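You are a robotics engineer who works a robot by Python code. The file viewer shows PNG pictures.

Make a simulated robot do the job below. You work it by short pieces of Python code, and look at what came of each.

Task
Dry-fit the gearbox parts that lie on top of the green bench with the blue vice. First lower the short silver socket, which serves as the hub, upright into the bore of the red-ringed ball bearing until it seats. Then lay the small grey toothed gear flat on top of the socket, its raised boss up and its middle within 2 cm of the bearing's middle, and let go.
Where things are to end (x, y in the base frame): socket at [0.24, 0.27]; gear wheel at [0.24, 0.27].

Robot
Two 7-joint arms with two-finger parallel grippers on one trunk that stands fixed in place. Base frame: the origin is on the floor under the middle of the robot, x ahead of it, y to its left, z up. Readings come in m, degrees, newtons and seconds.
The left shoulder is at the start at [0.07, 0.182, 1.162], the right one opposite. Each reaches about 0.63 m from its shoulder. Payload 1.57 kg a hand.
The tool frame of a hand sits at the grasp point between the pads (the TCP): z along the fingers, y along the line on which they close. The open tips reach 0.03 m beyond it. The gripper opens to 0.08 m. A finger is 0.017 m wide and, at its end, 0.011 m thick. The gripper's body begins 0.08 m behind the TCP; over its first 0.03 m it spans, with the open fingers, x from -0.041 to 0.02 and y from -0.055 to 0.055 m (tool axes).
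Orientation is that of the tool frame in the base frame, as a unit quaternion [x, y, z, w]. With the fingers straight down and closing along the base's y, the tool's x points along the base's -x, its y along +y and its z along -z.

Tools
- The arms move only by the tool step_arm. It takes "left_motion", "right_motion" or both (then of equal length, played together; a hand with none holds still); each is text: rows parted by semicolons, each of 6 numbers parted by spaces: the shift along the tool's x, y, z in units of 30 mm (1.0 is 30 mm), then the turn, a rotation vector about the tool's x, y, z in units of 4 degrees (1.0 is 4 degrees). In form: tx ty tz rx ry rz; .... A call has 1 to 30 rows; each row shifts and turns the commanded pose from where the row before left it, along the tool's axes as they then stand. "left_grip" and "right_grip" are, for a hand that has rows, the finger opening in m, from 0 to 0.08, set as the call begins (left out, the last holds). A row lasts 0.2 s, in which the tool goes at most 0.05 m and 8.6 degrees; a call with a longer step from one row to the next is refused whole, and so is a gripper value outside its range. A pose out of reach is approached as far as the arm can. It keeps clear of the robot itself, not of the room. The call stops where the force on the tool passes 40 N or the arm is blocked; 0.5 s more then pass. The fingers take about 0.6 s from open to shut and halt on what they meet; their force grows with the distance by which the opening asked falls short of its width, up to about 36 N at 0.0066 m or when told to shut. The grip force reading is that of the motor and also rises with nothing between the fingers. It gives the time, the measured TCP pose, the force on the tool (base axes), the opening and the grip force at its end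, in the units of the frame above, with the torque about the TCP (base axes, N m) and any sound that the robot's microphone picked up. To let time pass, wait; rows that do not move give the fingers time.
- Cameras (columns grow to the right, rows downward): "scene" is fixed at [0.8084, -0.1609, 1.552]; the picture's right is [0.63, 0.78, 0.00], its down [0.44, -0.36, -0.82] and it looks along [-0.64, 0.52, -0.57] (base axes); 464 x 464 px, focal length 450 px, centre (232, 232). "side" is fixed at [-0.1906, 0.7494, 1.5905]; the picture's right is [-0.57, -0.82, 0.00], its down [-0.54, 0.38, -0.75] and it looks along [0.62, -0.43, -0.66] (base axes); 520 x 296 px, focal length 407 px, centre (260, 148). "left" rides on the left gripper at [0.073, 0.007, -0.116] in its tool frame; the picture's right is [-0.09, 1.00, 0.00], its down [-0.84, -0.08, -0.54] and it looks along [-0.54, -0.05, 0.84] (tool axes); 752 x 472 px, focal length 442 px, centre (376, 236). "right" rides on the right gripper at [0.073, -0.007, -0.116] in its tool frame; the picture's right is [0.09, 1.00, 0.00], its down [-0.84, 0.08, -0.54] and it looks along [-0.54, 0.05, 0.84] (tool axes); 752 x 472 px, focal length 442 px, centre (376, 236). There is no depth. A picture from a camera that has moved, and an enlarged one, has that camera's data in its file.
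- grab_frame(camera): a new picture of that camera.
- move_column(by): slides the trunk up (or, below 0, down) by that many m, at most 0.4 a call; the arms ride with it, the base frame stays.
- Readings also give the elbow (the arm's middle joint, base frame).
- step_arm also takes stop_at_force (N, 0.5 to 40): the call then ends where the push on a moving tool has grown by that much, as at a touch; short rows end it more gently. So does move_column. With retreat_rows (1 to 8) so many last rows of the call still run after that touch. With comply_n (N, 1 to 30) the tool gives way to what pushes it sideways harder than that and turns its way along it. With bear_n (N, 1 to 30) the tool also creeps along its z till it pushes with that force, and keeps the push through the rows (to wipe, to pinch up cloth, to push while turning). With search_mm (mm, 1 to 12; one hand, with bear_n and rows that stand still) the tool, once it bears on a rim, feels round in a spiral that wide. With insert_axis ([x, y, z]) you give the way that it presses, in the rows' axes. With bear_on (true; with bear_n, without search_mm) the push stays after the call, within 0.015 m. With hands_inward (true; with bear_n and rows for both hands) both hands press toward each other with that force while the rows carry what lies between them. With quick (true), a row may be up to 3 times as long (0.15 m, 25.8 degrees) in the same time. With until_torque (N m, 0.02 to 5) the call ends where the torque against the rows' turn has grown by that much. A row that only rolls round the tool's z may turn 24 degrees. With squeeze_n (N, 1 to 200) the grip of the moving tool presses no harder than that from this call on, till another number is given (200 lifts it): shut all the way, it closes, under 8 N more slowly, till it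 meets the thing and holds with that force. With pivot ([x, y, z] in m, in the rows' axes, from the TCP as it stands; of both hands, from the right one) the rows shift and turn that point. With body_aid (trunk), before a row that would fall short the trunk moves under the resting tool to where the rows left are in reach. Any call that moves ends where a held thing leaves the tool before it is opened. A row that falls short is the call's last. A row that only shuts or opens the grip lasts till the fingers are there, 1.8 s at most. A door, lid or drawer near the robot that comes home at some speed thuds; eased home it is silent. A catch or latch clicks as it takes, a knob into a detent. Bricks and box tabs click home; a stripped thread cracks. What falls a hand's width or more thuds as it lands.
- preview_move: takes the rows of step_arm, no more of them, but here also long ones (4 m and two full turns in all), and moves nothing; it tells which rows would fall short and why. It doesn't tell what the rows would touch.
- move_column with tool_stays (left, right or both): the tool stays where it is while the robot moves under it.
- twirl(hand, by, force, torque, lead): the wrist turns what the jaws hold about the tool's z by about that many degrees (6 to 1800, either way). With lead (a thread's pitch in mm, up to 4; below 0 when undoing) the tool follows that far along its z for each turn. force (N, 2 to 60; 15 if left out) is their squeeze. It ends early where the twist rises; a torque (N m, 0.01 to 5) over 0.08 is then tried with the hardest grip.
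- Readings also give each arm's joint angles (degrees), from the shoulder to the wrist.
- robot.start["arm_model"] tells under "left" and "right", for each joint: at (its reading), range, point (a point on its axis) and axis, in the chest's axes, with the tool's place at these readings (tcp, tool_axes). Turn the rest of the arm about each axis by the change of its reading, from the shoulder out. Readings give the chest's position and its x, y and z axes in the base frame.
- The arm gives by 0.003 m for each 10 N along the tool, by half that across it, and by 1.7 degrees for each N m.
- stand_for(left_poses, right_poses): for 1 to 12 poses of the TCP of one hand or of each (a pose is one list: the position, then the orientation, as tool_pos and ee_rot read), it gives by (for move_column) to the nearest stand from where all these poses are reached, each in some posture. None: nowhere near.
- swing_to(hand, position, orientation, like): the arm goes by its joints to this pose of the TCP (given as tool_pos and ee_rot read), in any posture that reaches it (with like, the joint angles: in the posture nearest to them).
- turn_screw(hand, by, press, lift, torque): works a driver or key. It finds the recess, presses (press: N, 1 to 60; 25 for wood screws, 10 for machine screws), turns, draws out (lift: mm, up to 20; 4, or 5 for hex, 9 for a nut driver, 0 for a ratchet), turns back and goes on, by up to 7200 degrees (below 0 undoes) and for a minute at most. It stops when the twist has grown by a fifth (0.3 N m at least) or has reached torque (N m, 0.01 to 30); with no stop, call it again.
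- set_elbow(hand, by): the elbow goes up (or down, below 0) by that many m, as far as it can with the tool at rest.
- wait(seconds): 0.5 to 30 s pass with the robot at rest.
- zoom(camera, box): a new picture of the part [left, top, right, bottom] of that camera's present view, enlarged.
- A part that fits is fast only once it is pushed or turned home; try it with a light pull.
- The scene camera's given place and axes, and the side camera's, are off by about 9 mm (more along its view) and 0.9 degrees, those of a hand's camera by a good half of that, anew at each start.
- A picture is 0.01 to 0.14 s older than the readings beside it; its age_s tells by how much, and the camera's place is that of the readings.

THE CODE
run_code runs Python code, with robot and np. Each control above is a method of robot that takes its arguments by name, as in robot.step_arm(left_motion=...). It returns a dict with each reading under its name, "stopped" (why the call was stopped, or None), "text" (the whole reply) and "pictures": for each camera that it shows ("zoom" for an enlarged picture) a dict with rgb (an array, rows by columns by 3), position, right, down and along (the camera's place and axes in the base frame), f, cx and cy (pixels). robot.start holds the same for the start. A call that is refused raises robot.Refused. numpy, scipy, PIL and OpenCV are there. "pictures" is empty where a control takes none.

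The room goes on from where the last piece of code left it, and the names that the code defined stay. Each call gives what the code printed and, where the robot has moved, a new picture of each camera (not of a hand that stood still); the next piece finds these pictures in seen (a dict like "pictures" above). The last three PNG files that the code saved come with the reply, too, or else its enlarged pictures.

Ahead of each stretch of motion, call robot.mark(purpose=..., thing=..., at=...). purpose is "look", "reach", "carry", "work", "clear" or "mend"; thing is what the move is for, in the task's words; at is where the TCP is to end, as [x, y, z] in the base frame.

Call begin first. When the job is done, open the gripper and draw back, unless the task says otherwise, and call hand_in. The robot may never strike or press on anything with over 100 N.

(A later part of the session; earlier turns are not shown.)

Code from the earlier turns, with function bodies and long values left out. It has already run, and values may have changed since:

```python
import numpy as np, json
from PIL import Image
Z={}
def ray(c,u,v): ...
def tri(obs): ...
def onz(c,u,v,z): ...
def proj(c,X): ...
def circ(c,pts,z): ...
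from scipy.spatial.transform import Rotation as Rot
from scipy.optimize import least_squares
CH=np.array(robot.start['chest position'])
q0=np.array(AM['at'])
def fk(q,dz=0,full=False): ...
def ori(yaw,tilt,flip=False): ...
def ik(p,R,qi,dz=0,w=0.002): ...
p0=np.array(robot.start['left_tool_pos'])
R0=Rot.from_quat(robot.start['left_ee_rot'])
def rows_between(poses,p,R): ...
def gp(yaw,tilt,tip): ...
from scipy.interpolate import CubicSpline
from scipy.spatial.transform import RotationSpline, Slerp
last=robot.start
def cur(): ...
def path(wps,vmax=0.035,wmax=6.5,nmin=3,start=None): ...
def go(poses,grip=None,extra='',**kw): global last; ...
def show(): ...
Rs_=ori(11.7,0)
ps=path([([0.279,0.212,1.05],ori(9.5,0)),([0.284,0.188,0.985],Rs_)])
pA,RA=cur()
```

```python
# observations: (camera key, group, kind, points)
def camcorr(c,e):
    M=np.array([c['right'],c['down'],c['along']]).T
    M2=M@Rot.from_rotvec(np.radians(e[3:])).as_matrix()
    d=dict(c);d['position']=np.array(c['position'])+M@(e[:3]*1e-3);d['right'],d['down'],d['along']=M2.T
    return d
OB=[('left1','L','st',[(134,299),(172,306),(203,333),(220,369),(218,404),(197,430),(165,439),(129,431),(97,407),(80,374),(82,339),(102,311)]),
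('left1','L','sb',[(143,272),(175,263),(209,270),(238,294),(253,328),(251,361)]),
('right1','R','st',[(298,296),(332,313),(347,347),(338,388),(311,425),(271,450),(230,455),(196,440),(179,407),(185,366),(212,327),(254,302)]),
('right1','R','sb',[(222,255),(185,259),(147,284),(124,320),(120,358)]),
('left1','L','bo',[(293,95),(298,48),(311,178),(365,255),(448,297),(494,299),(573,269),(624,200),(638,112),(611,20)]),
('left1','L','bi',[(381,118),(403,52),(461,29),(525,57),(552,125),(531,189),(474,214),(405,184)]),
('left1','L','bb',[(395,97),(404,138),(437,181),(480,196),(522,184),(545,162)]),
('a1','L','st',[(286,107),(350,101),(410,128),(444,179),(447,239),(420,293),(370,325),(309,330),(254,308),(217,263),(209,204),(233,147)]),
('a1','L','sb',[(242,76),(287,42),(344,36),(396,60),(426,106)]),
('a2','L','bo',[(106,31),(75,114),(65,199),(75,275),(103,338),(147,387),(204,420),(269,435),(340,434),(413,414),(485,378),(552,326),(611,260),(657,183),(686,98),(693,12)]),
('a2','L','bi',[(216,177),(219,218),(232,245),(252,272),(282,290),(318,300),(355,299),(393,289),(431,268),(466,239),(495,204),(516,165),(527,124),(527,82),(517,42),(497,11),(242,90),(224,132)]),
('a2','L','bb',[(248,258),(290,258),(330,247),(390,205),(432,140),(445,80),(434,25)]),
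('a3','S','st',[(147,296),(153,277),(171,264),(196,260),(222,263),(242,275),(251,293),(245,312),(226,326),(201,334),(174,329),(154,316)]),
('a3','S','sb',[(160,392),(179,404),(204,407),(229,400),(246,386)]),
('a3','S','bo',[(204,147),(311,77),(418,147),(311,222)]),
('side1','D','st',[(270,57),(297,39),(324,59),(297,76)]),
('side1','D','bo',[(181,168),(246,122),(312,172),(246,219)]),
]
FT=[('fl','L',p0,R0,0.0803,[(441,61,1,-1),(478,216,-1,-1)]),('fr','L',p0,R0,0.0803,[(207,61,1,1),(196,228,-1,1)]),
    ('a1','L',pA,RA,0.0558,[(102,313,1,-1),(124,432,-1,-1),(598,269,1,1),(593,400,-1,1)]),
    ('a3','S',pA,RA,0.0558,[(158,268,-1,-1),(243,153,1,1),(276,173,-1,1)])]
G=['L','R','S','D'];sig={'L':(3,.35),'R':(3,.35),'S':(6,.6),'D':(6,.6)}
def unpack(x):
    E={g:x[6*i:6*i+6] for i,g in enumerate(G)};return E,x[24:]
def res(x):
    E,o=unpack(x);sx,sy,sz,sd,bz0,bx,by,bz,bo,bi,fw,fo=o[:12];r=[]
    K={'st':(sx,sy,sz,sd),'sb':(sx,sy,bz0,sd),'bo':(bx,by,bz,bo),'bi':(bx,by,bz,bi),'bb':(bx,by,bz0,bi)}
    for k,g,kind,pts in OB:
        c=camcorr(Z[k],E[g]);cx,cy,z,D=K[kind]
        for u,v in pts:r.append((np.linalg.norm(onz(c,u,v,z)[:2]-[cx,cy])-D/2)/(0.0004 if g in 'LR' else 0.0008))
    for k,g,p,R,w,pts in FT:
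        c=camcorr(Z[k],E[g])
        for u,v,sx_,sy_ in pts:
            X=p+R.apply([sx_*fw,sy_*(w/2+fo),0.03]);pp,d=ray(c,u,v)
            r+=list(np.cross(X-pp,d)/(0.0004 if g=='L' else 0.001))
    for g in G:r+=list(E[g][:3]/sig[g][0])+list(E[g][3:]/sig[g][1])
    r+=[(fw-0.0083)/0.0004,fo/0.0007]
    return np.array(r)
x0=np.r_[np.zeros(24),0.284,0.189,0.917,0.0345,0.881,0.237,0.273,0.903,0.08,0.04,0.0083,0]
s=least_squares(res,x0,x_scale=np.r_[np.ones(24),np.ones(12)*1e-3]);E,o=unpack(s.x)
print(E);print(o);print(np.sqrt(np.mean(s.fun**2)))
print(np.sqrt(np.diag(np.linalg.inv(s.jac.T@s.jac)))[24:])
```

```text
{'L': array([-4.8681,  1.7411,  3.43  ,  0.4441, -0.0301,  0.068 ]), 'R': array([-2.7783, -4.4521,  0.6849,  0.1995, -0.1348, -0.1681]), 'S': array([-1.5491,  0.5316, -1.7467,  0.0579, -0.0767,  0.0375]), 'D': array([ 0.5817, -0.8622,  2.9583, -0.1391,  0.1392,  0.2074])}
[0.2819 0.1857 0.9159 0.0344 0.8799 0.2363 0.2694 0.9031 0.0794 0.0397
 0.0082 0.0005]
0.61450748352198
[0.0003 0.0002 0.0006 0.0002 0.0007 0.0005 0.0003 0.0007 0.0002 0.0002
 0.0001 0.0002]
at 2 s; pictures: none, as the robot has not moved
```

```python
SOCK=np.array([0.2819,0.1857]);BEAR=np.array([0.2363,0.2694])
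robot.mark(purpose='reach',thing='short silver socket',at=[0.2819,0.1857,0.9355])
go(path([([*SOCK,0.9353],Rs_)],vmax=0.018))
last=robot.step_arm(left_motion='0 0 0 0 0 0',left_grip=0.0,squeeze_n=25);show()
Z['b1']=robot.zoom(camera='left',box=[290,110,510,265])['pictures']['zoom']
Z['b3']=robot.zoom(camera='scene',box=[168,265,248,345])['pictures']['zoom']
```

```text
{'stopped': None, 't': 3.9, 'left_tool_pos': [0.2815, 0.1859, 0.9348], 'left_ee_rot': [-0.105, 0.995, 0.0, -0.002], 'left_wrist_force': [0.2, -0.7, 0.2], 'left_torque': [-0.01, 0.0, 0.05], 'left_gripper_width': 0.0558, 'left_grasp_force': 0.1, 'left_joint angles': [-45.2, 134.9, 30.6, 132.6, 99.0, -53.3, 80.3], 'left_elbow': [0.1996, 0.3275, 1.2608], 'chest position': [0.0025, 0.0021, 1.1634]}
['t: 3.9', "left joints allow a turn about the tool's z of: [250.0, -90.0]", 'trunk travel left (down, up): [-0.8, 0.14]', 'chest position: [0.0025, 0.0021, 1.1634]', 'chest axes: [[1.0, 0.0, -0.0022], [0.0, 1.0, -0.0012], [0.0022, 0.0012, 1.0]]']
{'stopped': None, 't': 6.2, 'left_tool_pos': [0.281, 0.1847, 0.9342], 'left_ee_rot': [-0.104, 0.995, 0.001, -0.002], 'left_wrist_force': [0.4, 0.8, 1.6], 'left_mean force': [0.0, 0.41, 0.78], 'left_torque': [0.07, 0.0, 0.03], 'left_gripper_width': 0.0331, 'left_grasp_force': 21.1, 'left_joint angles': [-45.3, 135.5, 30.8, 133.0, 98.9, -53.2, 81.2], 'left_elbow': [0.2012, 0.3249, 1.2633], 'chest position': [0.0025, 0.0022, 1.1634]}
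['t: 6.2', "left joints allow a turn about the tool's z of: [250.0, -90.0]", 'trunk travel left (down, up): [-0.8, 0.14]', 'chest position: [0.0025, 0.0022, 1.1634]', 'chest axes: [[1.0, 0.0, -0.0023], [0.0, 1.0, -0.0013], [0.0023, 0.0013, 1.0]]']
at 6 s; pictures: scene, left, side, 043_zoom.png, 044_zoom.png
```

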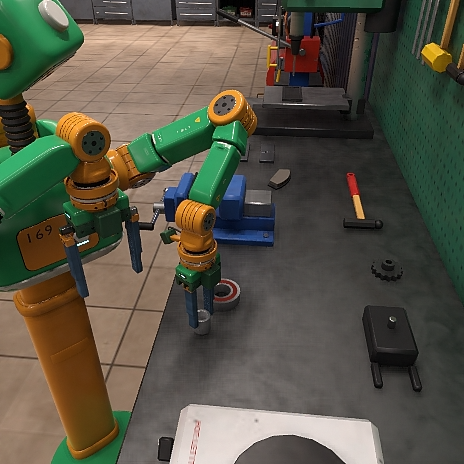

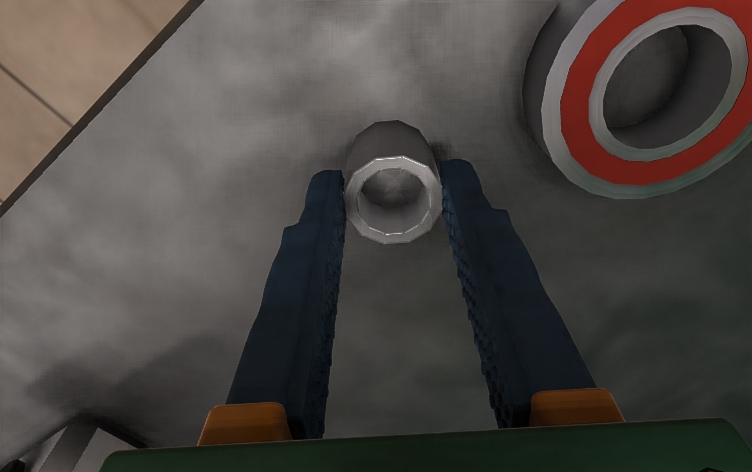

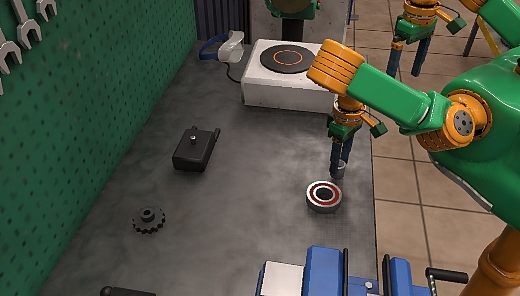

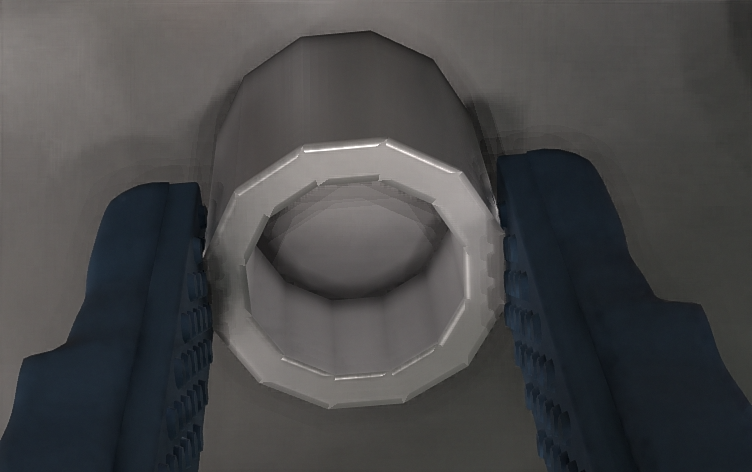

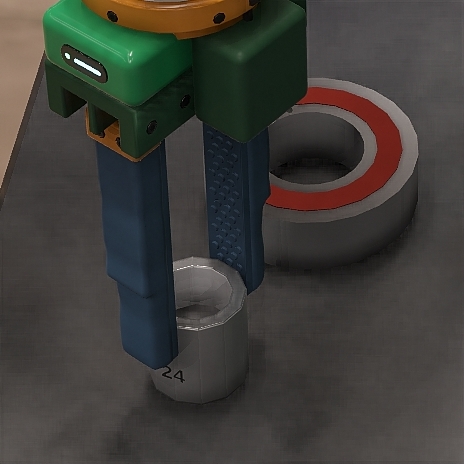

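```python
pB,RB=cur()
cb=camcorr(Z['b1'],E['L'])
stp=[(302,146),(386,139),(461,171),(467,367),(405,403),(329,409),(261,382),(235,191)]
for z in [0.915,0.916,0.917]:print(z,circ(cb,stp,z)[:2])
print(circ(cb,[(243,76),(300,37),(371,31),(433,58),(468,105)],0.88)[:2])
off=RB.inv().apply(np.r_[circ(cb,stp,0.916)[0],0.916]-pB);print('socket top in tool',off)
tgt=np.r_[BEAR,0]-RB.apply(off)*[1,1,0]
robot.mark(purpose='carry',thing='short silver socket',at=[float(tgt[0]),float(tgt[1]),0.934])
ps=path([([pB[0]-0.002,pB[1]+0.004,0.962],RB),([0.259,0.228,0.983],RB),([tgt[0],tgt[1],0.968],RB)],vmax=0.022)
for p,R in ps:print(p)
```

```text
0.915 (array([0.2802, 0.1854]), np.float64(0.034614608320546594))
0.916 (array([0.2797, 0.1853]), np.float64(0.03435635813592751))
0.917 (array([0.2792, 0.1852]), np.float64(0.03409810795131092))
(array([0.2801, 0.1852]), np.float64(0.03543036969142208))
socket top in tool [0.001  0.0008 0.0182]
[0.281  0.1848 0.9397]
[0.2801 0.1865 0.9555]
[0.2751 0.1965 0.972 ]
[0.266  0.2144 0.9812]
[0.2559 0.2341 0.9826]
[0.2465 0.252  0.9771]
[0.2398 0.2646 0.9704]
[0.2376 0.2688 0.968 ]
at 6 s; pictures: none, as the robot has not moved
```

```python
go(ps)
pC,RC=cur()
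Z['c1']=robot.zoom(camera='left',box=[270,50,530,255])['pictures']['zoom']
Z['c3']=robot.zoom(camera='scene',box=[182,245,262,325])['pictures']['zoom']
Z['c4']=robot.zoom(camera='side',box=[280,160,368,220])['pictures']['zoom']
```

```text
{'stopped': None, 't': 8.3, 'left_tool_pos': [0.2367, 0.2693, 0.9682], 'left_ee_rot': [-0.104, 0.995, 0.001, -0.003], 'left_wrist_force': [0.4, 0.8, -0.4], 'left_torque': [-0.01, 0.03, 0.02], 'left_gripper_width': 0.0331, 'left_grasp_force': 21.2, 'left_joint angles': [-3.6, 81.9, 15.3, 139.9, 93.6, -103.9, 60.9], 'left_elbow': [0.0905, 0.3997, 1.1301], 'chest position': [0.0014, 0.0023, 1.1556]}
['t: 8.3', "left joints allow a turn about the tool's z of: [230.0, -110.0]", 'trunk travel left (down, up): [-0.8, 0.14]', 'chest position: [0.0014, 0.0023, 1.1556]', 'chest axes: [[1.0, 0.0, -0.0019], [0.0, 1.0, -0.0017], [0.0019, 0.0017, 1.0]]']
at 8 s; pictures: scene, left, side, 047_zoom.png, 048_zoom.png, 049_zoom.png
```

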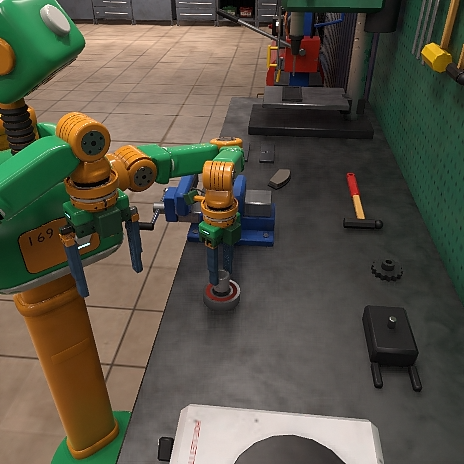

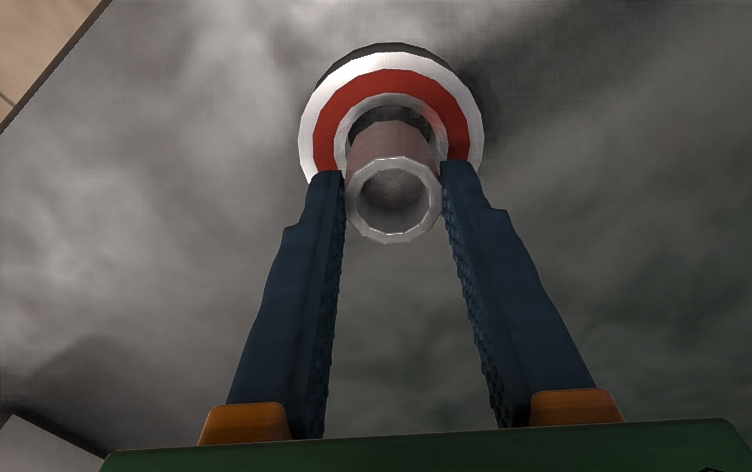

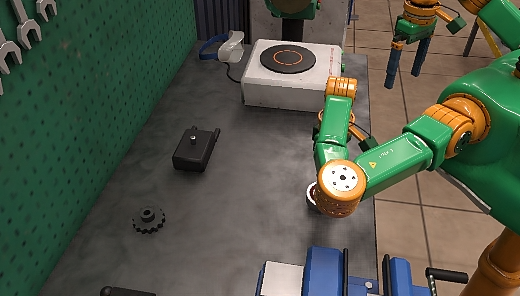

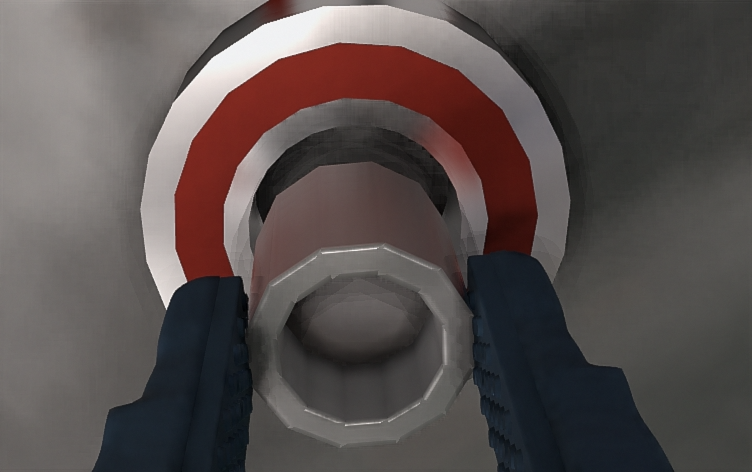

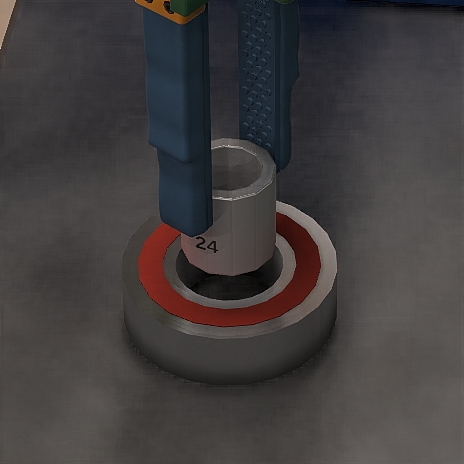

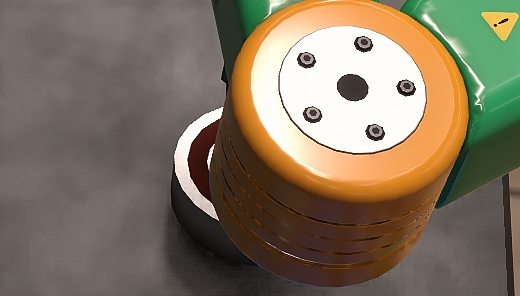

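```python
cc=camcorr(Z['c1'],E['L'])
print('bearing',circ(cc,[(141,210),(149,155),(173,102),(212,57),(264,23),(323,6),(386,5),(445,19),(497,50),(538,93),(562,145),(570,201),(564,257),(147,264)],0.903))
print('red in',circ(cc,[(224,205),(237,168),(263,134),(300,110),(342,98),(386,99),(428,116),(461,143),(481,178),(487,221)],0.903))
print('sock top',circ(cc,[(319,250),(383,243),(440,268),(444,414),(397,441),(340,446),(288,425),(268,284)],pC[2]-0.0182))
print('sock bot',circ(cc,[(275,195),(318,166),(371,161),(418,180),(443,217)],pC[2]-0.0542))
Z['e1']=robot.zoom(camera='scene',box=[140,110,290,260])['pictures']['zoom']
Z['e2']=robot.zoom(camera='side',box=[240,130,480,296])['pictures']['zoom']
qn=np.array(last['left_joint angles']);dzn=last['chest position'][2]-CH[2]
print(fk(qn,dzn,True))
```

```text
bearing (array([0.2375, 0.2717]), np.float64(0.08029142840451421), array([-0.0001, -0.    ,  0.0001,  0.0001,  0.0001, -0.0001, -0.0002,
        0.    ,  0.    ,  0.0002,  0.    , -0.0002,  0.    ,  0.0001]))
red in (array([0.2376, 0.2717]), np.float64(0.04966703057081796), array([ 0.0001,  0.    , -0.    , -0.0001, -0.0001,  0.0001, -0.    ,
        0.0002,  0.0001, -0.0002]))
sock top (array([0.238, 0.271]), np.float64(0.034337443612053646), array([-0.0001,  0.    , -0.    ,  0.    , -0.    ,  0.0001, -0.0001,
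        0.0001]))
sock bot (array([0.2379, 0.2708]), np.float64(0.0348851393243649), array([ 0.0001, -0.0001, -0.0001,  0.0002, -0.0001]))
(array([0.2347, 0.2666, 0.9682]), array([[-0.9785, -0.2065, -0.0013],
       [-0.2065,  0.9784,  0.0039],
       [ 0.0004,  0.004 , -1.    ]]), array([[0.0699, 0.1295, 1.1554],
       [0.0699, 0.1817, 1.1554],
       [0.0693, 0.2466, 1.1462],
       [0.0898, 0.3988, 1.1292],
       [0.1476, 0.3663, 1.1458],
       [0.2349, 0.2658, 1.1782],
       [0.2349, 0.266 , 1.1232]]))
at 8 s; pictures: 051_zoom.png, 052_zoom.png
```

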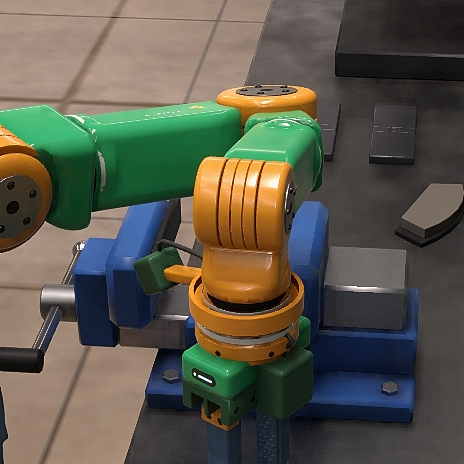

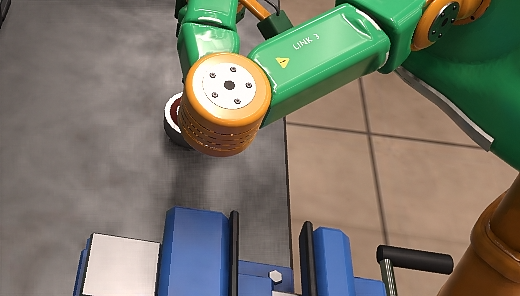

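```python
robot.mark(purpose='carry',thing='short silver socket',at=[0.2364,0.27,0.934])
xy=pC[:2]+[-0.0004,0.0007]
ps=[(np.r_[xy,z],RC) for z in [0.9635,0.9585,0.9535,0.9485,0.9437,0.9397,0.9367,0.9345,0.933,0.9318]]
go(ps,stop_at_force=4)
Z['d1']=robot.zoom(camera='left',box=[250,60,540,290])['pictures']['zoom']
Z['d3']=robot.zoom(camera='scene',box=[182,245,262,325])['pictures']['zoom']
```

```text
{'stopped': "stopped in row 10 (left hand): the force on the tool changed by as much as was asked; the commanded pose now lies on the row's line, as far along as the tool got", 't': 10.7, 'left_tool_pos': [0.2361, 0.2705, 0.9345], 'left_ee_rot': [-0.104, 0.995, 0.0, -0.003], 'left_wrist_force': [1.0, -0.1, -1.0], 'left_torque': [0.0, -0.03, -0.06], 'left_gripper_width': 0.0331, 'left_grasp_force': 21.2, 'left_joint angles': [-12.1, 77.3, 13.4, 140.0, 82.6, -100.3, 58.5], 'left_elbow': [0.0846, 0.394, 1.1136], 'chest position': [0.0025, 0.0024, 1.1609]}
['t: 10.7', "left joints allow a turn about the tool's z of: [230.0, -110.0]", 'trunk travel left (down, up): [-0.797, 0.143]', 'chest position: [0.0025, 0.0024, 1.1609]', 'chest axes: [[1.0, 0.0, -0.0021], [0.0, 1.0, -0.002], [0.0021, 0.002, 1.0]]', "stopped in row 10 (left hand): the force on the tool changed by as much as was asked; the commanded pose now lies on the row's line, as far along as the tool got"]
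at 11 s; pictures: scene, left, side, 054_zoom.png, 055_zoom.png
```

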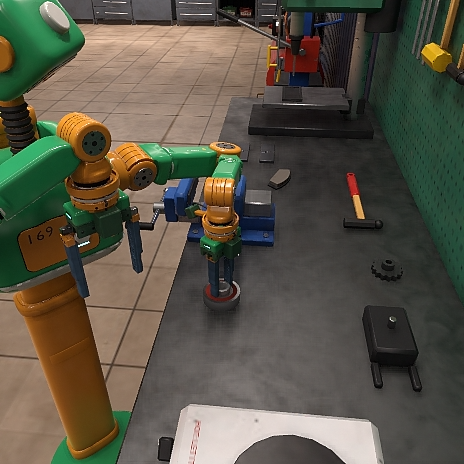

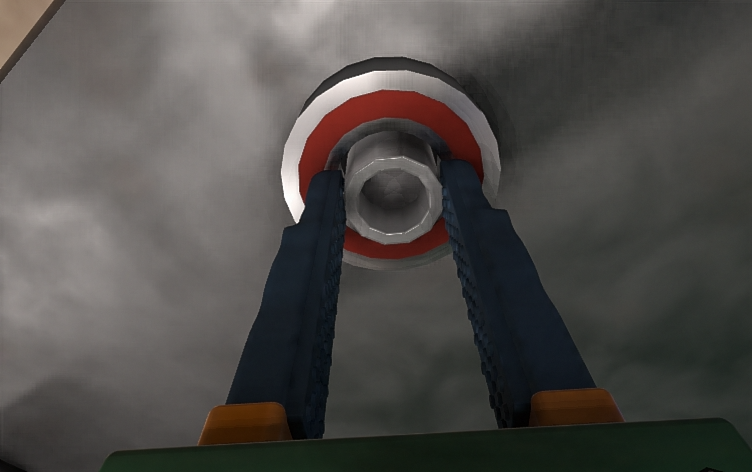

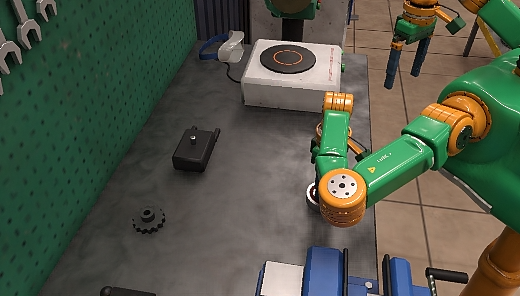

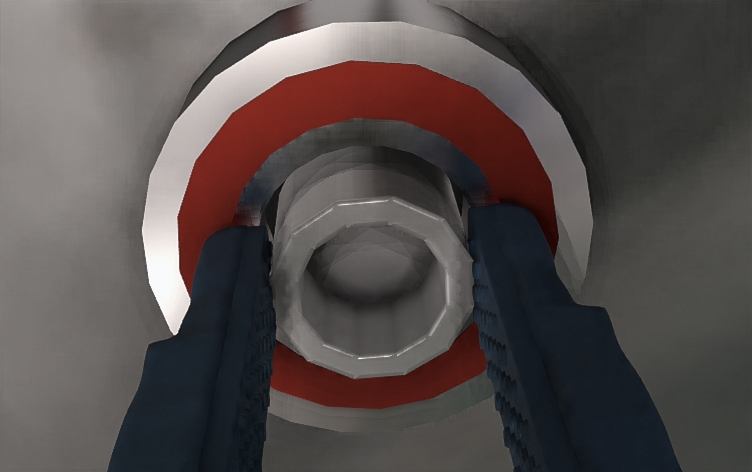

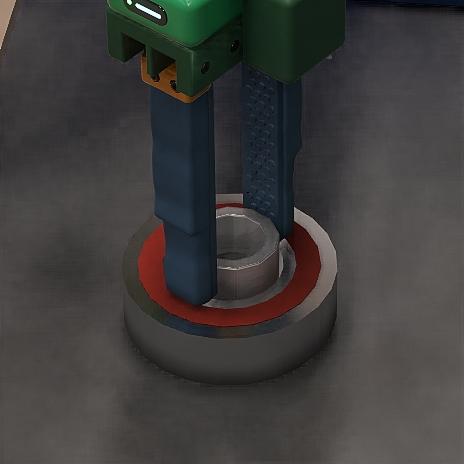

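```python
def simulate(q,poses,dz=0,w=0.01):
    out=[]
    for p,R in poses:
        q,e,a,pts=ik(p,R,q,dz,w);out.append((q,e,pts))
    return out
def interp(a,b,n=12):
    sl=Slerp([0,1],Rot.concatenate([a[1],b[1]]));return [(a[0]+(b[0]-a[0])*t,sl(t)) for t in np.linspace(0,1,n+1)[1:]]
print('S0->S1',np.round(simulate(q0,interp((p0,R0),(pA,RA)))[-1][0]))
qB=np.array([-45.3,135.5,30.8,133.0,98.9,-53.2,81.2])
print('S2->S3',np.round(simulate(qB,interp((pB,RB),(pC,RC)))[-1][0]))
# gear with corrected cameras
gb=tri([(camcorr(Z['scene2'],E['S']),236,185),(camcorr(Z['left2'],E['L']),614,305),(camcorr(Z['side2'],E['D']),242,104)]);print(gb)
def vice_d(P):
    a=(P[0]+P[1])/2**.5;b=(P[1]-P[0])/2**.5
    return np.linalg.norm([max(0.20-a,a-0.39,0),max(0.238-b,b-0.36,0),max(P[2]-1.022,0)])
def worst(sh,wr):
    L1,L2=0.22,0.203;d=wr-sh;D=np.linalg.norm(d);u=d/D;x=(L1**2-L2**2+D*D)/2/D;r=np.sqrt(max(L1**2-x*x,0))
    o=np.cross([0,0,1],u);o/=np.linalg.norm(o);up=np.cross(u,o)
    return [round(float(vice_d(sh+u*x+r*(o*np.cos(t)+up*np.sin(t)))),3) for t in np.radians([0,-15,-30,-45,-60,-75])]
pD,RD=cur();qD=np.array(last['left_joint angles'])
wps=[(pD+[0,0,0.035],RD),(np.array([0.262,0.33,1.03]),ori(22,6)),(np.array([0.33,0.48,1.03]),ori(42,26)),gp(52.5,45,[0.398,0.607,0.955])]
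ps=path(wps)
for (p,R),(q,e,pts) in zip(ps,simulate(qD,ps)):
    print(p,np.round(q),round(e,3),pts[3],round(vice_d(pts[3]),3),worst(pts[1],pts[5]))
print(robot.preview_move(left_motion=rows_between(ps,pD,RD)))
```

```text
S0->S1 [-29. 139.  25. 131. 118. -54.  67.]
S2->S3 [  6. 109. -10. 139. 100. -74.  57.]
(array([0.4084, 0.6199, 0.9113]), [array([0.001 , 0.0007, 0.0003]), array([-0.0001,  0.0005,  0.0003]), array([-0.0009, -0.0012, -0.0006])])
[0.2358 0.2698 0.943 ] [ -12.   77.   15.  139.   84. -101.   58.] 0.0 [0.0824 0.3961 1.1175] 0.097 [0.136, 0.088, 0.054, 0.063, 0.1, 0.143]
[0.236  0.2702 0.9677] [  -8.   81.   18.  139.   91. -103.   59.] 0.0 [0.0868 0.3983 1.1314] 0.111 [0.15, 0.103, 0.068, 0.07, 0.106, 0.15]
[0.2417 0.2833 0.996 ] [  -5.   81.   24.  136.   96. -109.   58.] 0.0 [0.088  0.3988 1.136 ] 0.115 [0.167, 0.121, 0.084, 0.077, 0.106, 0.15]
[0.2524 0.3081 1.018 ] [ -12.   82.   37.  130.   97. -112.   56.] 0.0 [0.0837 0.3998 1.1425] 0.121 [0.178, 0.134, 0.097, 0.082, 0.102, 0.142]
[0.2655 0.338  1.0333] [ -26.   83.   54.  123.   94. -112.   52.] 0.001 [0.0776 0.4007 1.1493] 0.128 [0.185, 0.143, 0.106, 0.086, 0.097, 0.132]
[0.279  0.3686 1.042 ] [ -28.   82.   57.  117.   89. -112.   48.] 0.0 [0.0756 0.4007 1.1485] 0.127 [0.188, 0.148, 0.111, 0.088, 0.094, 0.124]
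[0.2926 0.3993 1.0449] [ -28.   82.   58.  112.   82. -110.   44.] 0.0 [0.0746 0.4006 1.147 ] 0.125 [0.188, 0.148, 0.112, 0.089, 0.091, 0.118]
[0.3064 0.4296 1.0428] [ -29.   82.   57.  106.   76. -105.   42.] 0.0 [0.0739 0.4005 1.1454] 0.124 [0.184, 0.145, 0.11, 0.087, 0.088, 0.114]
[0.3201 0.4593 1.0365] [-30.  81.  55. 102.  71. -98.  40.] 0.0 [0.0735 0.4004 1.1443] 0.122 [0.177, 0.14, 0.106, 0.084, 0.085, 0.11]
[0.3339 0.4881 1.027 ] [-32.  82.  52.  97.  67. -90.  39.] 0.0 [0.0742 0.4004 1.1443] 0.122 [0.168, 0.132, 0.1, 0.08, 0.083, 0.107]
[0.3476 0.5157 1.015 ] [-34.  83.  48.  91.  64. -80.  40.] 0.0 [0.0767 0.4005 1.1467] 0.125 [0.158, 0.123, 0.093, 0.076, 0.082, 0.106]
[0.3613 0.5425 1.0012] [-37.  86.  43.  85.  62. -68.  43.] 0.0 [0.0828 0.4007 1.1533] 0.132 [0.146, 0.114, 0.087, 0.074, 0.083, 0.107]
[0.3749 0.5687 0.9862] [-44.  92.  37.  77.  63. -54.  49.] 0.0 [0.0962 0.3997 1.1653] 0.145 [0.134, 0.106, 0.084, 0.076, 0.086, 0.109]
[0.3851 0.5882 0.9745] [-52.  98.  35.  70.  65. -43.  55.] 0.0 [0.1139 0.3965 1.1742] 0.157 [0.126, 0.102, 0.085, 0.081, 0.091, 0.112]
[0.3885 0.5947 0.9706] [-56. 100.  34.  67.  66. -39.  57.] 0.0 [0.1216 0.3947 1.176 ] 0.16 [0.124, 0.102, 0.087, 0.084, 0.094, 0.113]
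{'stopped': None, 'text': 'every row is in reach', 'every row is in reach': '', 'pictures': {}}
at 11 s; pictures: scene, side
```

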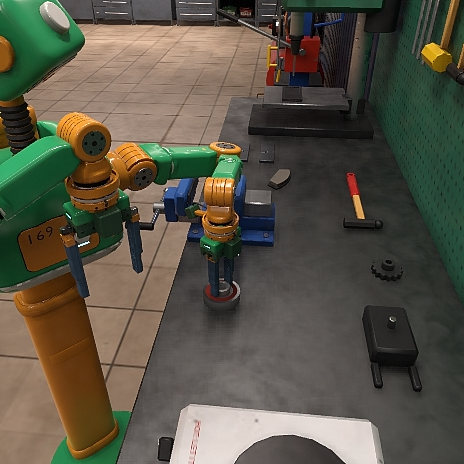

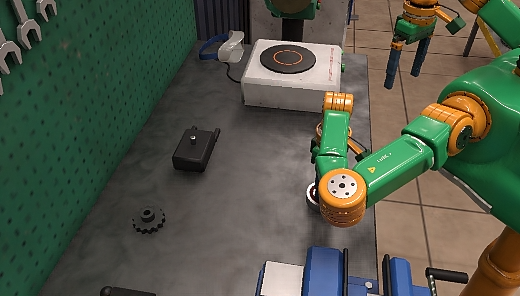

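```python
GEAR=np.array([0.4084,0.6199]);YG=52.3;dg=np.array([np.cos(np.radians(YG)),np.sin(np.radians(YG))])
robot.mark(purpose='clear',thing='short silver socket',at=[0.2361,0.2705,0.9345])
last=robot.step_arm(left_motion='0 0 0 0 0 0',left_grip=0.056);show()
assert last['left_gripper_width']>0.05
pD,RD=cur()
robot.mark(purpose='reach',thing='small grey toothed gear',at=[0.399,0.608,0.926])
wps=[(pD+[0,0,0.035],RD),(np.array([0.262,0.33,1.03]),ori(22,6)),(np.array([0.325,0.475,1.03]),ori(42,26)),gp(YG,45,[*(GEAR-0.038*dg),0.948])]
go(path(wps))
```

```text
{'stopped': None, 't': 11.3, 'left_tool_pos': [0.2363, 0.2704, 0.9343], 'left_ee_rot': [-0.104, 0.995, 0.0, -0.003], 'left_wrist_force': [0.5, 0.1, 0.2], 'left_mean force': [0.14, -0.1, -0.51], 'left_torque': [0.0, 0.0, 0.02], 'left_gripper_width': 0.0559, 'left_grasp_force': 0.0, 'left_joint angles': [-12.0, 77.4, 13.1, 139.7, 82.6, -100.2, 58.3], 'left_elbow': [0.0846, 0.394, 1.1136], 'chest position': [0.0022, 0.0021, 1.161]}
['t: 11.3', "left joints allow a turn about the tool's z of: [230.0, -110.0]", 'trunk travel left (down, up): [-0.797, 0.143]', 'chest position: [0.0022, 0.0021, 1.161]', 'chest axes: [[1.0, 0.0, -0.0018], [0.0, 1.0, -0.0017], [0.0018, 0.0017, 1.0]]']
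{'stopped': None, 't': 14.7, 'left_tool_pos': [0.3774, 0.5779, 0.9659], 'left_ee_rot': [-0.408, 0.828, 0.168, 0.346], 'left_wrist_force': [0.1, 0.3, 0.0], 'left_torque': [-0.02, -0.02, -0.02], 'left_gripper_width': 0.0559, 'left_grasp_force': 0.0, 'left_joint angles': [-32.5, 91.9, 17.9, 79.2, 53.8, -46.6, 62.7], 'left_elbow': [0.0931, 0.4001, 1.1635], 'chest position': [0.0023, 0.0024, 1.1615]}
['t: 14.7', "left joints allow a turn about the tool's z of: [360.0, -110.0]", 'trunk travel left (down, up): [-0.797, 0.143]', 'chest position: [0.0023, 0.0024, 1.1615]', 'chest axes: [[1.0, 0.0, -0.0021], [0.0, 1.0, -0.0025], [0.0021, 0.0025, 1.0]]']
at 15 s; pictures: scene, left, side
```

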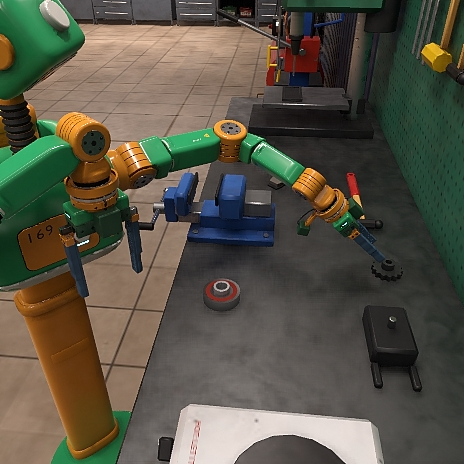

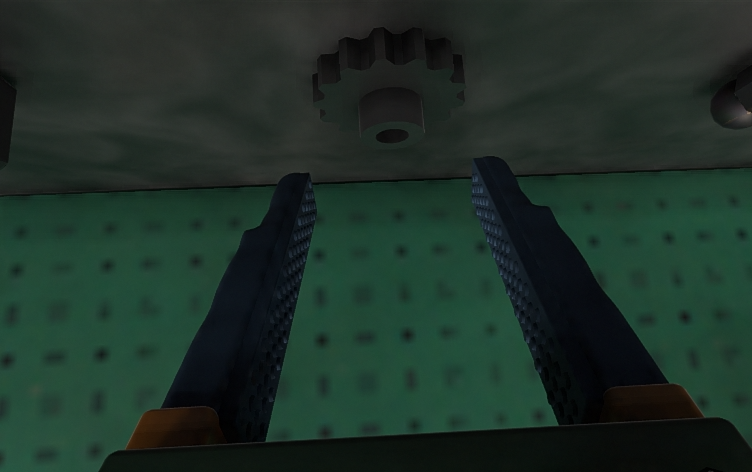

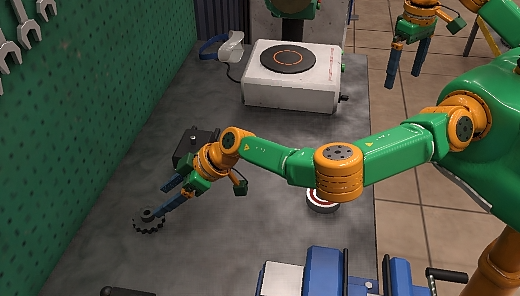

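```python
pE,RE=cur()
Z['g1']=robot.zoom(camera='left',box=[280,15,500,170])['pictures']['zoom']
Z['g2']=robot.zoom(camera='scene',box=[338,218,418,298])['pictures']['zoom']
Z['g3']=robot.zoom(camera='side',box=[120,180,208,240])['pictures']['zoom']
for k in ['g1','g2','g3']:
    im=Z[k]['rgb'].astype(float)/255
    Image.fromarray((np.clip(im*2.2,0,1)**0.8*255).astype('uint8')).save(k+'.png')
```

```text
at 15 s; pictures: g1.png, g2.png, g3.png
```

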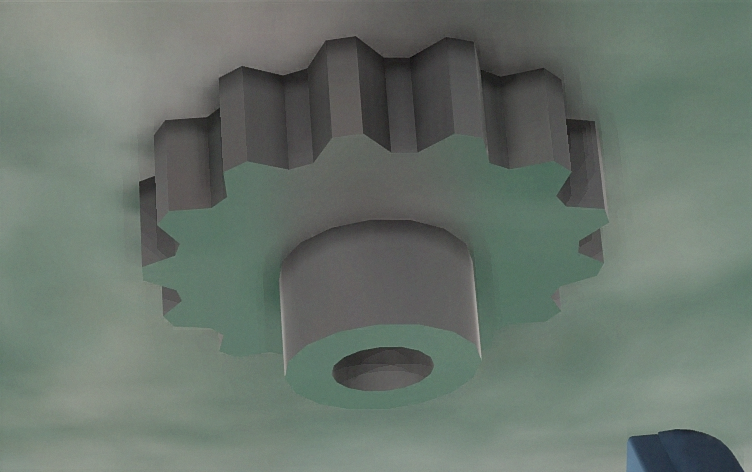

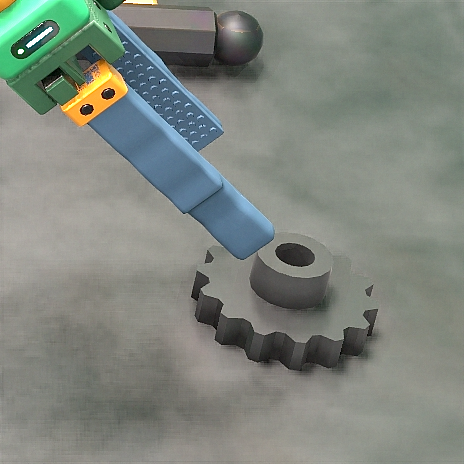

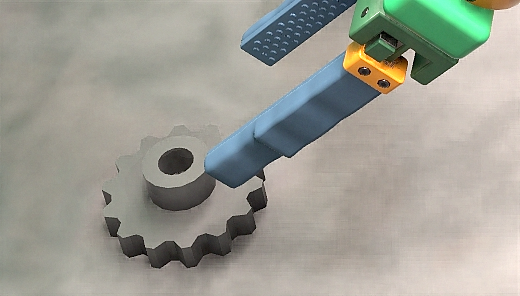

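```python
cg=camcorr(Z['g1'],E['L']);c2=camcorr(Z['g2'],E['S']);c3=camcorr(Z['g3'],E['D'])
X,r=tri([(cg,383,369),(c2,294,254),(c3,176,161),(camcorr(Z['left2'],E['L']),614,305)]);print(X,r)
bt=[(286,372),(300,352),(332,333),(368,325),(408,324),(447,329),(473,343),(481,360),(470,384),(432,402),(380,409),(322,404),(294,391)]
bb=[(281,266),(298,244),(330,228),(368,220),(408,220),(443,228),(467,244)]
tt=[(143,267),(167,212),(243,161),(345,136),(470,135),(560,165),(607,215),(603,268),(558,315),(168,322),(228,353)]
tb=[(140,181),(161,125),(232,71),(341,38),(461,39),(552,73),(596,121)]
for z in [0.909,0.911,0.913]:print('top',z,circ(cg,bt,z)[:2])
for z in [0.893,0.895,0.897]:print('foot',z,circ(cg,bb,z)[:2],'teeth',circ(cg,tt,z)[:2])
for z in [0.878,0.88,0.882]:print('bottom',z,circ(cg,tb,z)[:2])
for sx in (1,-1):
  for sy in (1,-1):
    P=pE+RE.apply([sx*0.0082,sy*0.0285,0.03]);print(sx,sy,P,proj(c2,P),proj(c3,P),proj(cg,P))
```

```text
[0.4081 0.62   0.9118] [array([ 0.0001, -0.0004, -0.0006]), array([0.0008, 0.0008, 0.0005]), array([-0.0007, -0.0012, -0.0004]), array([-0.0002,  0.0008,  0.0005])]
top 0.909 (array([0.4126, 0.6265]), np.float64(0.029735229920224395))
top 0.911 (array([0.4099, 0.6231]), np.float64(0.02905931497510684))
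top 0.913 (array([0.4073, 0.6197]), np.float64(0.028383400030031865))
foot 0.893 (array([0.4124, 0.6261]), np.float64(0.029803490604072082)) teeth (array([0.4123, 0.626 ]), np.float64(0.07071877540392978))
foot 0.895 (array([0.4102, 0.6232]), np.float64(0.02923026455726572)) teeth (array([0.4101, 0.6232]), np.float64(0.06935860438904524))
foot 0.897 (array([0.408 , 0.6203]), np.float64(0.028657038510369947)) teeth (array([0.4079, 0.6203]), np.float64(0.06799843337415717))
bottom 0.878 (array([0.4133, 0.6273]), np.float64(0.07159052630125813))
bottom 0.88 (array([0.4113, 0.6248]), np.float64(0.07038717374314946))
bottom 0.882 (array([0.4094, 0.6222]), np.float64(0.06918382118504574))
1 1 [0.3644 0.6075 0.9388] [198.1485 158.286 ] [238.7744 173.0005] [625.1679 424.0124]
1 -1 [0.4095 0.5727 0.9391] [240.2422 247.5204] [268.3402  69.857 ] [126.8347 468.2307]
-1 1 [0.3714 0.6167 0.9505] [232.5506 133.9643] [206.1444 153.9674] [622.3499 552.996 ]
-1 -1 [0.4166 0.5819 0.9507] [276.571  222.6153] [237.5698  50.8829] [150.6913 592.519 ]
at 15 s; pictures: none, as the robot has not moved
```

```python
GEAR=np.array([0.4086,0.621]);RG_=ori(YG,45)
tg=np.r_[GEAR-0.0154*dg,0.926]
robot.mark(purpose='reach',thing='small grey toothed gear',at=[float(x) for x in tg])
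go(path([(tg,RG_)],vmax=0.016))
pF,RF=cur();print(pF-tg,pF+RF.apply([0.0082,0,0.03]))
if last['stopped'] is None and np.linalg.norm(pF-tg)<0.003 and np.linalg.norm(last['left_wrist_force'])<4:
    last=robot.step_arm(left_motion='0 0 0 0 0 0',left_grip=0.0,squeeze_n=200);show()
Z['h1']=robot.zoom(camera='left',box=[260,60,530,260])['pictures']['zoom']
Z['h2']=robot.zoom(camera='scene',box=[338,218,418,298])['pictures']['zoom']
Z['h3']=robot.zoom(camera='side',box=[120,180,208,240])['pictures']['zoom']
def bright(k):
    im=Z[k]['rgb'].astype(float)/255
    Image.fromarray((np.clip(im*2.2,0,1)**0.8*255).astype('uint8')).save(k+'.png')
for k in ['h1','h2','h3']:bright(k)
```

```text
{'stopped': None, 't': 17.1, 'left_tool_pos': [0.3976, 0.6067, 0.9286], 'left_ee_rot': [-0.406, 0.83, 0.17, 0.343], 'left_wrist_force': [0.1, -0.1, -0.3], 'left_torque': [0.03, 0.01, 0.0], 'left_gripper_width': 0.0559, 'left_grasp_force': 0.1, 'left_joint angles': [-65.4, 120.7, -0.9, 55.4, 97.8, -11.1, 64.1], 'left_elbow': [0.1813, 0.3718, 1.1918], 'chest position': [0.0026, 0.004, 1.1648]}
['t: 17.1', "left joints allow a turn about the tool's z of: [230.0, -160.0]", 'trunk travel left (down, up): [-0.799, 0.141]', 'chest position: [0.0026, 0.004, 1.1648]', 'chest axes: [[1.0, 0.0, -0.0024], [0.0, 1.0, -0.0025], [0.0024, 0.0025, 1.0]]']
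[-0.0016 -0.0021  0.0026] [0.407  0.6189 0.9016]
at 17 s; pictures: scene, left, side, h1.png, h2.png, h3.png
```

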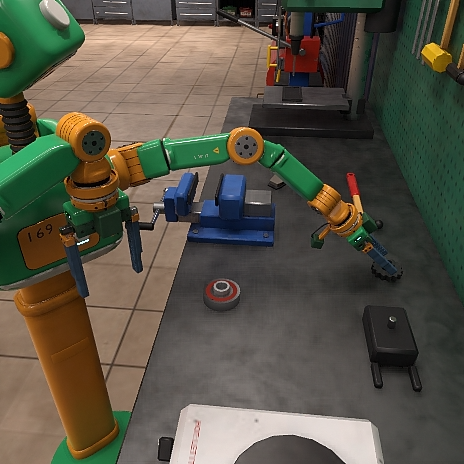

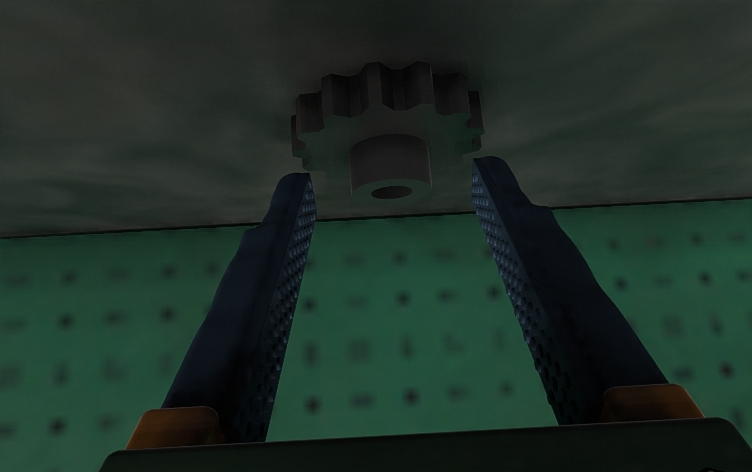

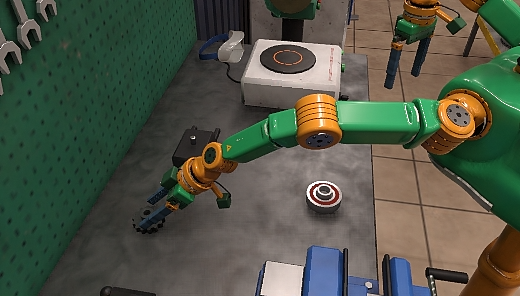

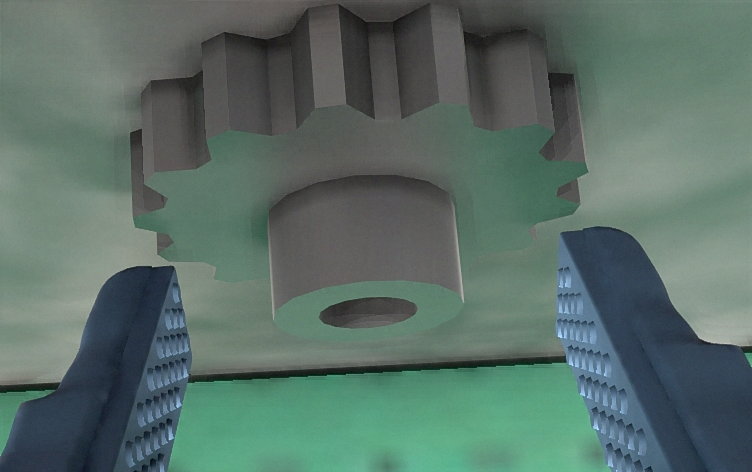

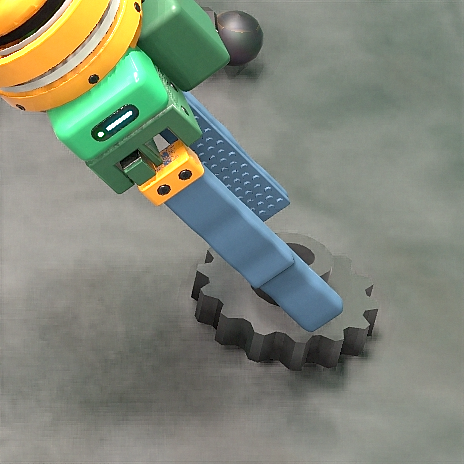

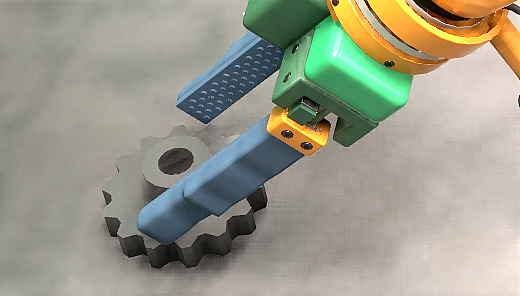

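```python
ch=camcorr(Z['h1'],E['L'])
bt2=[(273,316),(296,297),(335,285),(378,281),(420,283),(450,290),(464,301),(455,317),(410,336),(360,342),(310,339),(280,330)]
bb2=[(269,211),(290,193),(322,181),(360,175),(400,176),(432,184),(452,197)]
tt2=[(135,219),(153,175),(224,132),(328,107),(452,104),(544,126),(585,167),(577,208)]
for z in [0.910,0.911,0.912,0.913,0.914]:print('top',z,circ(cg,bt,z)[:2],circ(ch,bt2,z)[:2])
for z in [0.895,0.896,0.897,0.898]:print('teeth',z,circ(cg,tt,z)[:2],circ(ch,tt2,z)[:2],circ(ch,bb2,z)[:2])
print(tri([(cg,383,369),(ch,368,312)]))
c2=camcorr(Z['h2'],E['S']);c3=camcorr(Z['h3'],E['D'])
for sx in (1,-1):
  for sy in (1,-1):
    P=pF+RF.apply([sx*0.0082,sy*0.0285,0.03]);print(sx,sy,P,proj(c2,P),proj(c3,P),proj(ch,P))
```

```text
top 0.91 (array([0.4113, 0.6248]), np.float64(0.02939727244765623)) (array([0.4094, 0.6235]), np.float64(0.029020244740207334))
top 0.911 (array([0.4099, 0.6231]), np.float64(0.02905931497510684)) (array([0.4075, 0.6211]), np.float64(0.028434256626931182))
top 0.912 (array([0.4086, 0.6214]), np.float64(0.02872135750259235)) (array([0.4056, 0.6187]), np.float64(0.027848268513726408))
top 0.913 (array([0.4073, 0.6197]), np.float64(0.028383400030031865)) (array([0.4037, 0.6163]), np.float64(0.02726228040047544))
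top 0.914 (array([0.406, 0.618]), np.float64(0.028045442557479143)) (array([0.4018, 0.6138]), np.float64(0.0266762922872127))
teeth 0.895 (array([0.4101, 0.6232]), np.float64(0.06935860438904524)) (array([0.4079, 0.6217]), np.float64(0.0680750985772609)) (array([0.4081, 0.6218]), np.float64(0.028862874031597034))
teeth 0.896 (array([0.409 , 0.6217]), np.float64(0.06867851888159196)) (array([0.4065, 0.6199]), np.float64(0.06702005682964145)) (array([0.4067, 0.62  ]), np.float64(0.028415551329215864))
teeth 0.897 (array([0.4079, 0.6203]), np.float64(0.06799843337415717)) (array([0.4051, 0.6181]), np.float64(0.06596501508199733)) (array([0.4053, 0.6182]), np.float64(0.027968228626841892))
teeth 0.898 (array([0.4068, 0.6188]), np.float64(0.06731834786670678)) (array([0.4037, 0.6163]), np.float64(0.06490997333438205)) (array([0.4039, 0.6163]), np.float64(0.027520905924435127))
(array([0.4154, 0.6306, 0.9066]), [array([-0.0003,  0.0002,  0.    ]), array([ 0.0003, -0.0002, -0.    ])])
1 1 [0.3844 0.6364 0.9017] [267.0279 228.3358] [170.3721 229.6573] [548.7988 233.492 ]
1 -1 [0.4295 0.6015 0.9015] [310.7541 319.6675] [202.8841 127.2852] [168.0643 267.2516]
-1 1 [0.3916 0.6455 0.9133] [301.2736 205.2542] [138.0718 211.5028] [546.998 331.484]
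-1 -1 [0.4366 0.6106 0.9131] [346.8791 296.1   ] [172.4062 109.1724] [186.3826 361.8189]
at 17 s; pictures: none, as the robot has not moved
```

```python
last=robot.step_arm(left_motion='0 0 0.135 0 0 0',stop_at_force=4);show()
pF,RF=cur();cn=pF+RF.apply([0.0082,0,0.03]);print(cn)
if last['stopped'] is None and 0.8968<cn[2]<0.9002:
    last=robot.step_arm(left_motion='0 0 0 0 0 0',left_grip=0.0,squeeze_n=200);show()
Z['h1']=robot.zoom(camera='left',box=[260,60,530,260])['pictures']['zoom']
Z['h2']=robot.zoom(camera='scene',box=[338,218,418,298])['pictures']['zoom']
Z['h3']=robot.zoom(camera='side',box=[120,180,208,240])['pictures']['zoom']
for k in ['h1','h2','h3']:bright(k)
```

```text
{'stopped': None, 't': 17.8, 'left_tool_pos': [0.3979, 0.6071, 0.9264], 'left_ee_rot': [-0.406, 0.83, 0.17, 0.343], 'left_wrist_force': [-0.5, 0.0, -0.1], 'left_torque': [0.02, -0.03, -0.01], 'left_gripper_width': 0.0559, 'left_grasp_force': 0.0, 'left_joint angles': [-66.9, 120.3, 1.1, 54.2, 99.0, -11.4, 62.2], 'left_elbow': [0.1802, 0.3704, 1.1874], 'chest position': [0.0026, 0.004, 1.1648]}
['t: 17.8', "left joints allow a turn about the tool's z of: [230.0, -120.0]", 'trunk travel left (down, up): [-0.799, 0.141]', 'chest position: [0.0026, 0.004, 1.1648]', 'chest axes: [[1.0, 0.0, -0.0024], [0.0, 1.0, -0.0025], [0.0024, 0.0025, 1.0]]']
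[0.4073 0.6193 0.8994]
{'stopped': None, 't': 18.6, 'left_tool_pos': [0.3984, 0.6071, 0.9264], 'left_ee_rot': [-0.405, 0.83, 0.17, 0.343], 'left_wrist_force': [0.0, 0.1, 0.5], 'left_mean force': [0.2, 0.21, -0.04], 'left_torque': [-0.01, 0.01, -0.01], 'left_gripper_width': 0.0283, 'left_grasp_force': 35.9, 'left_joint angles': [-67.1, 120.3, 1.3, 54.0, 99.9, -11.5, 61.1], 'left_elbow': [0.1824, 0.3716, 1.1883], 'chest position': [0.0027, 0.0041, 1.1648]}
['t: 18.6', "left joints allow a turn about the tool's z of: [230.0, -120.0]", 'trunk travel left (down, up): [-0.799, 0.141]', 'chest position: [0.0027, 0.0041, 1.1648]', 'chest axes: [[1.0, 0.0, -0.0025], [0.0, 1.0, -0.0026], [0.0025, 0.0026, 1.0]]']
at 19 s; pictures: scene, left, side, h1.png, h2.png, h3.png
```

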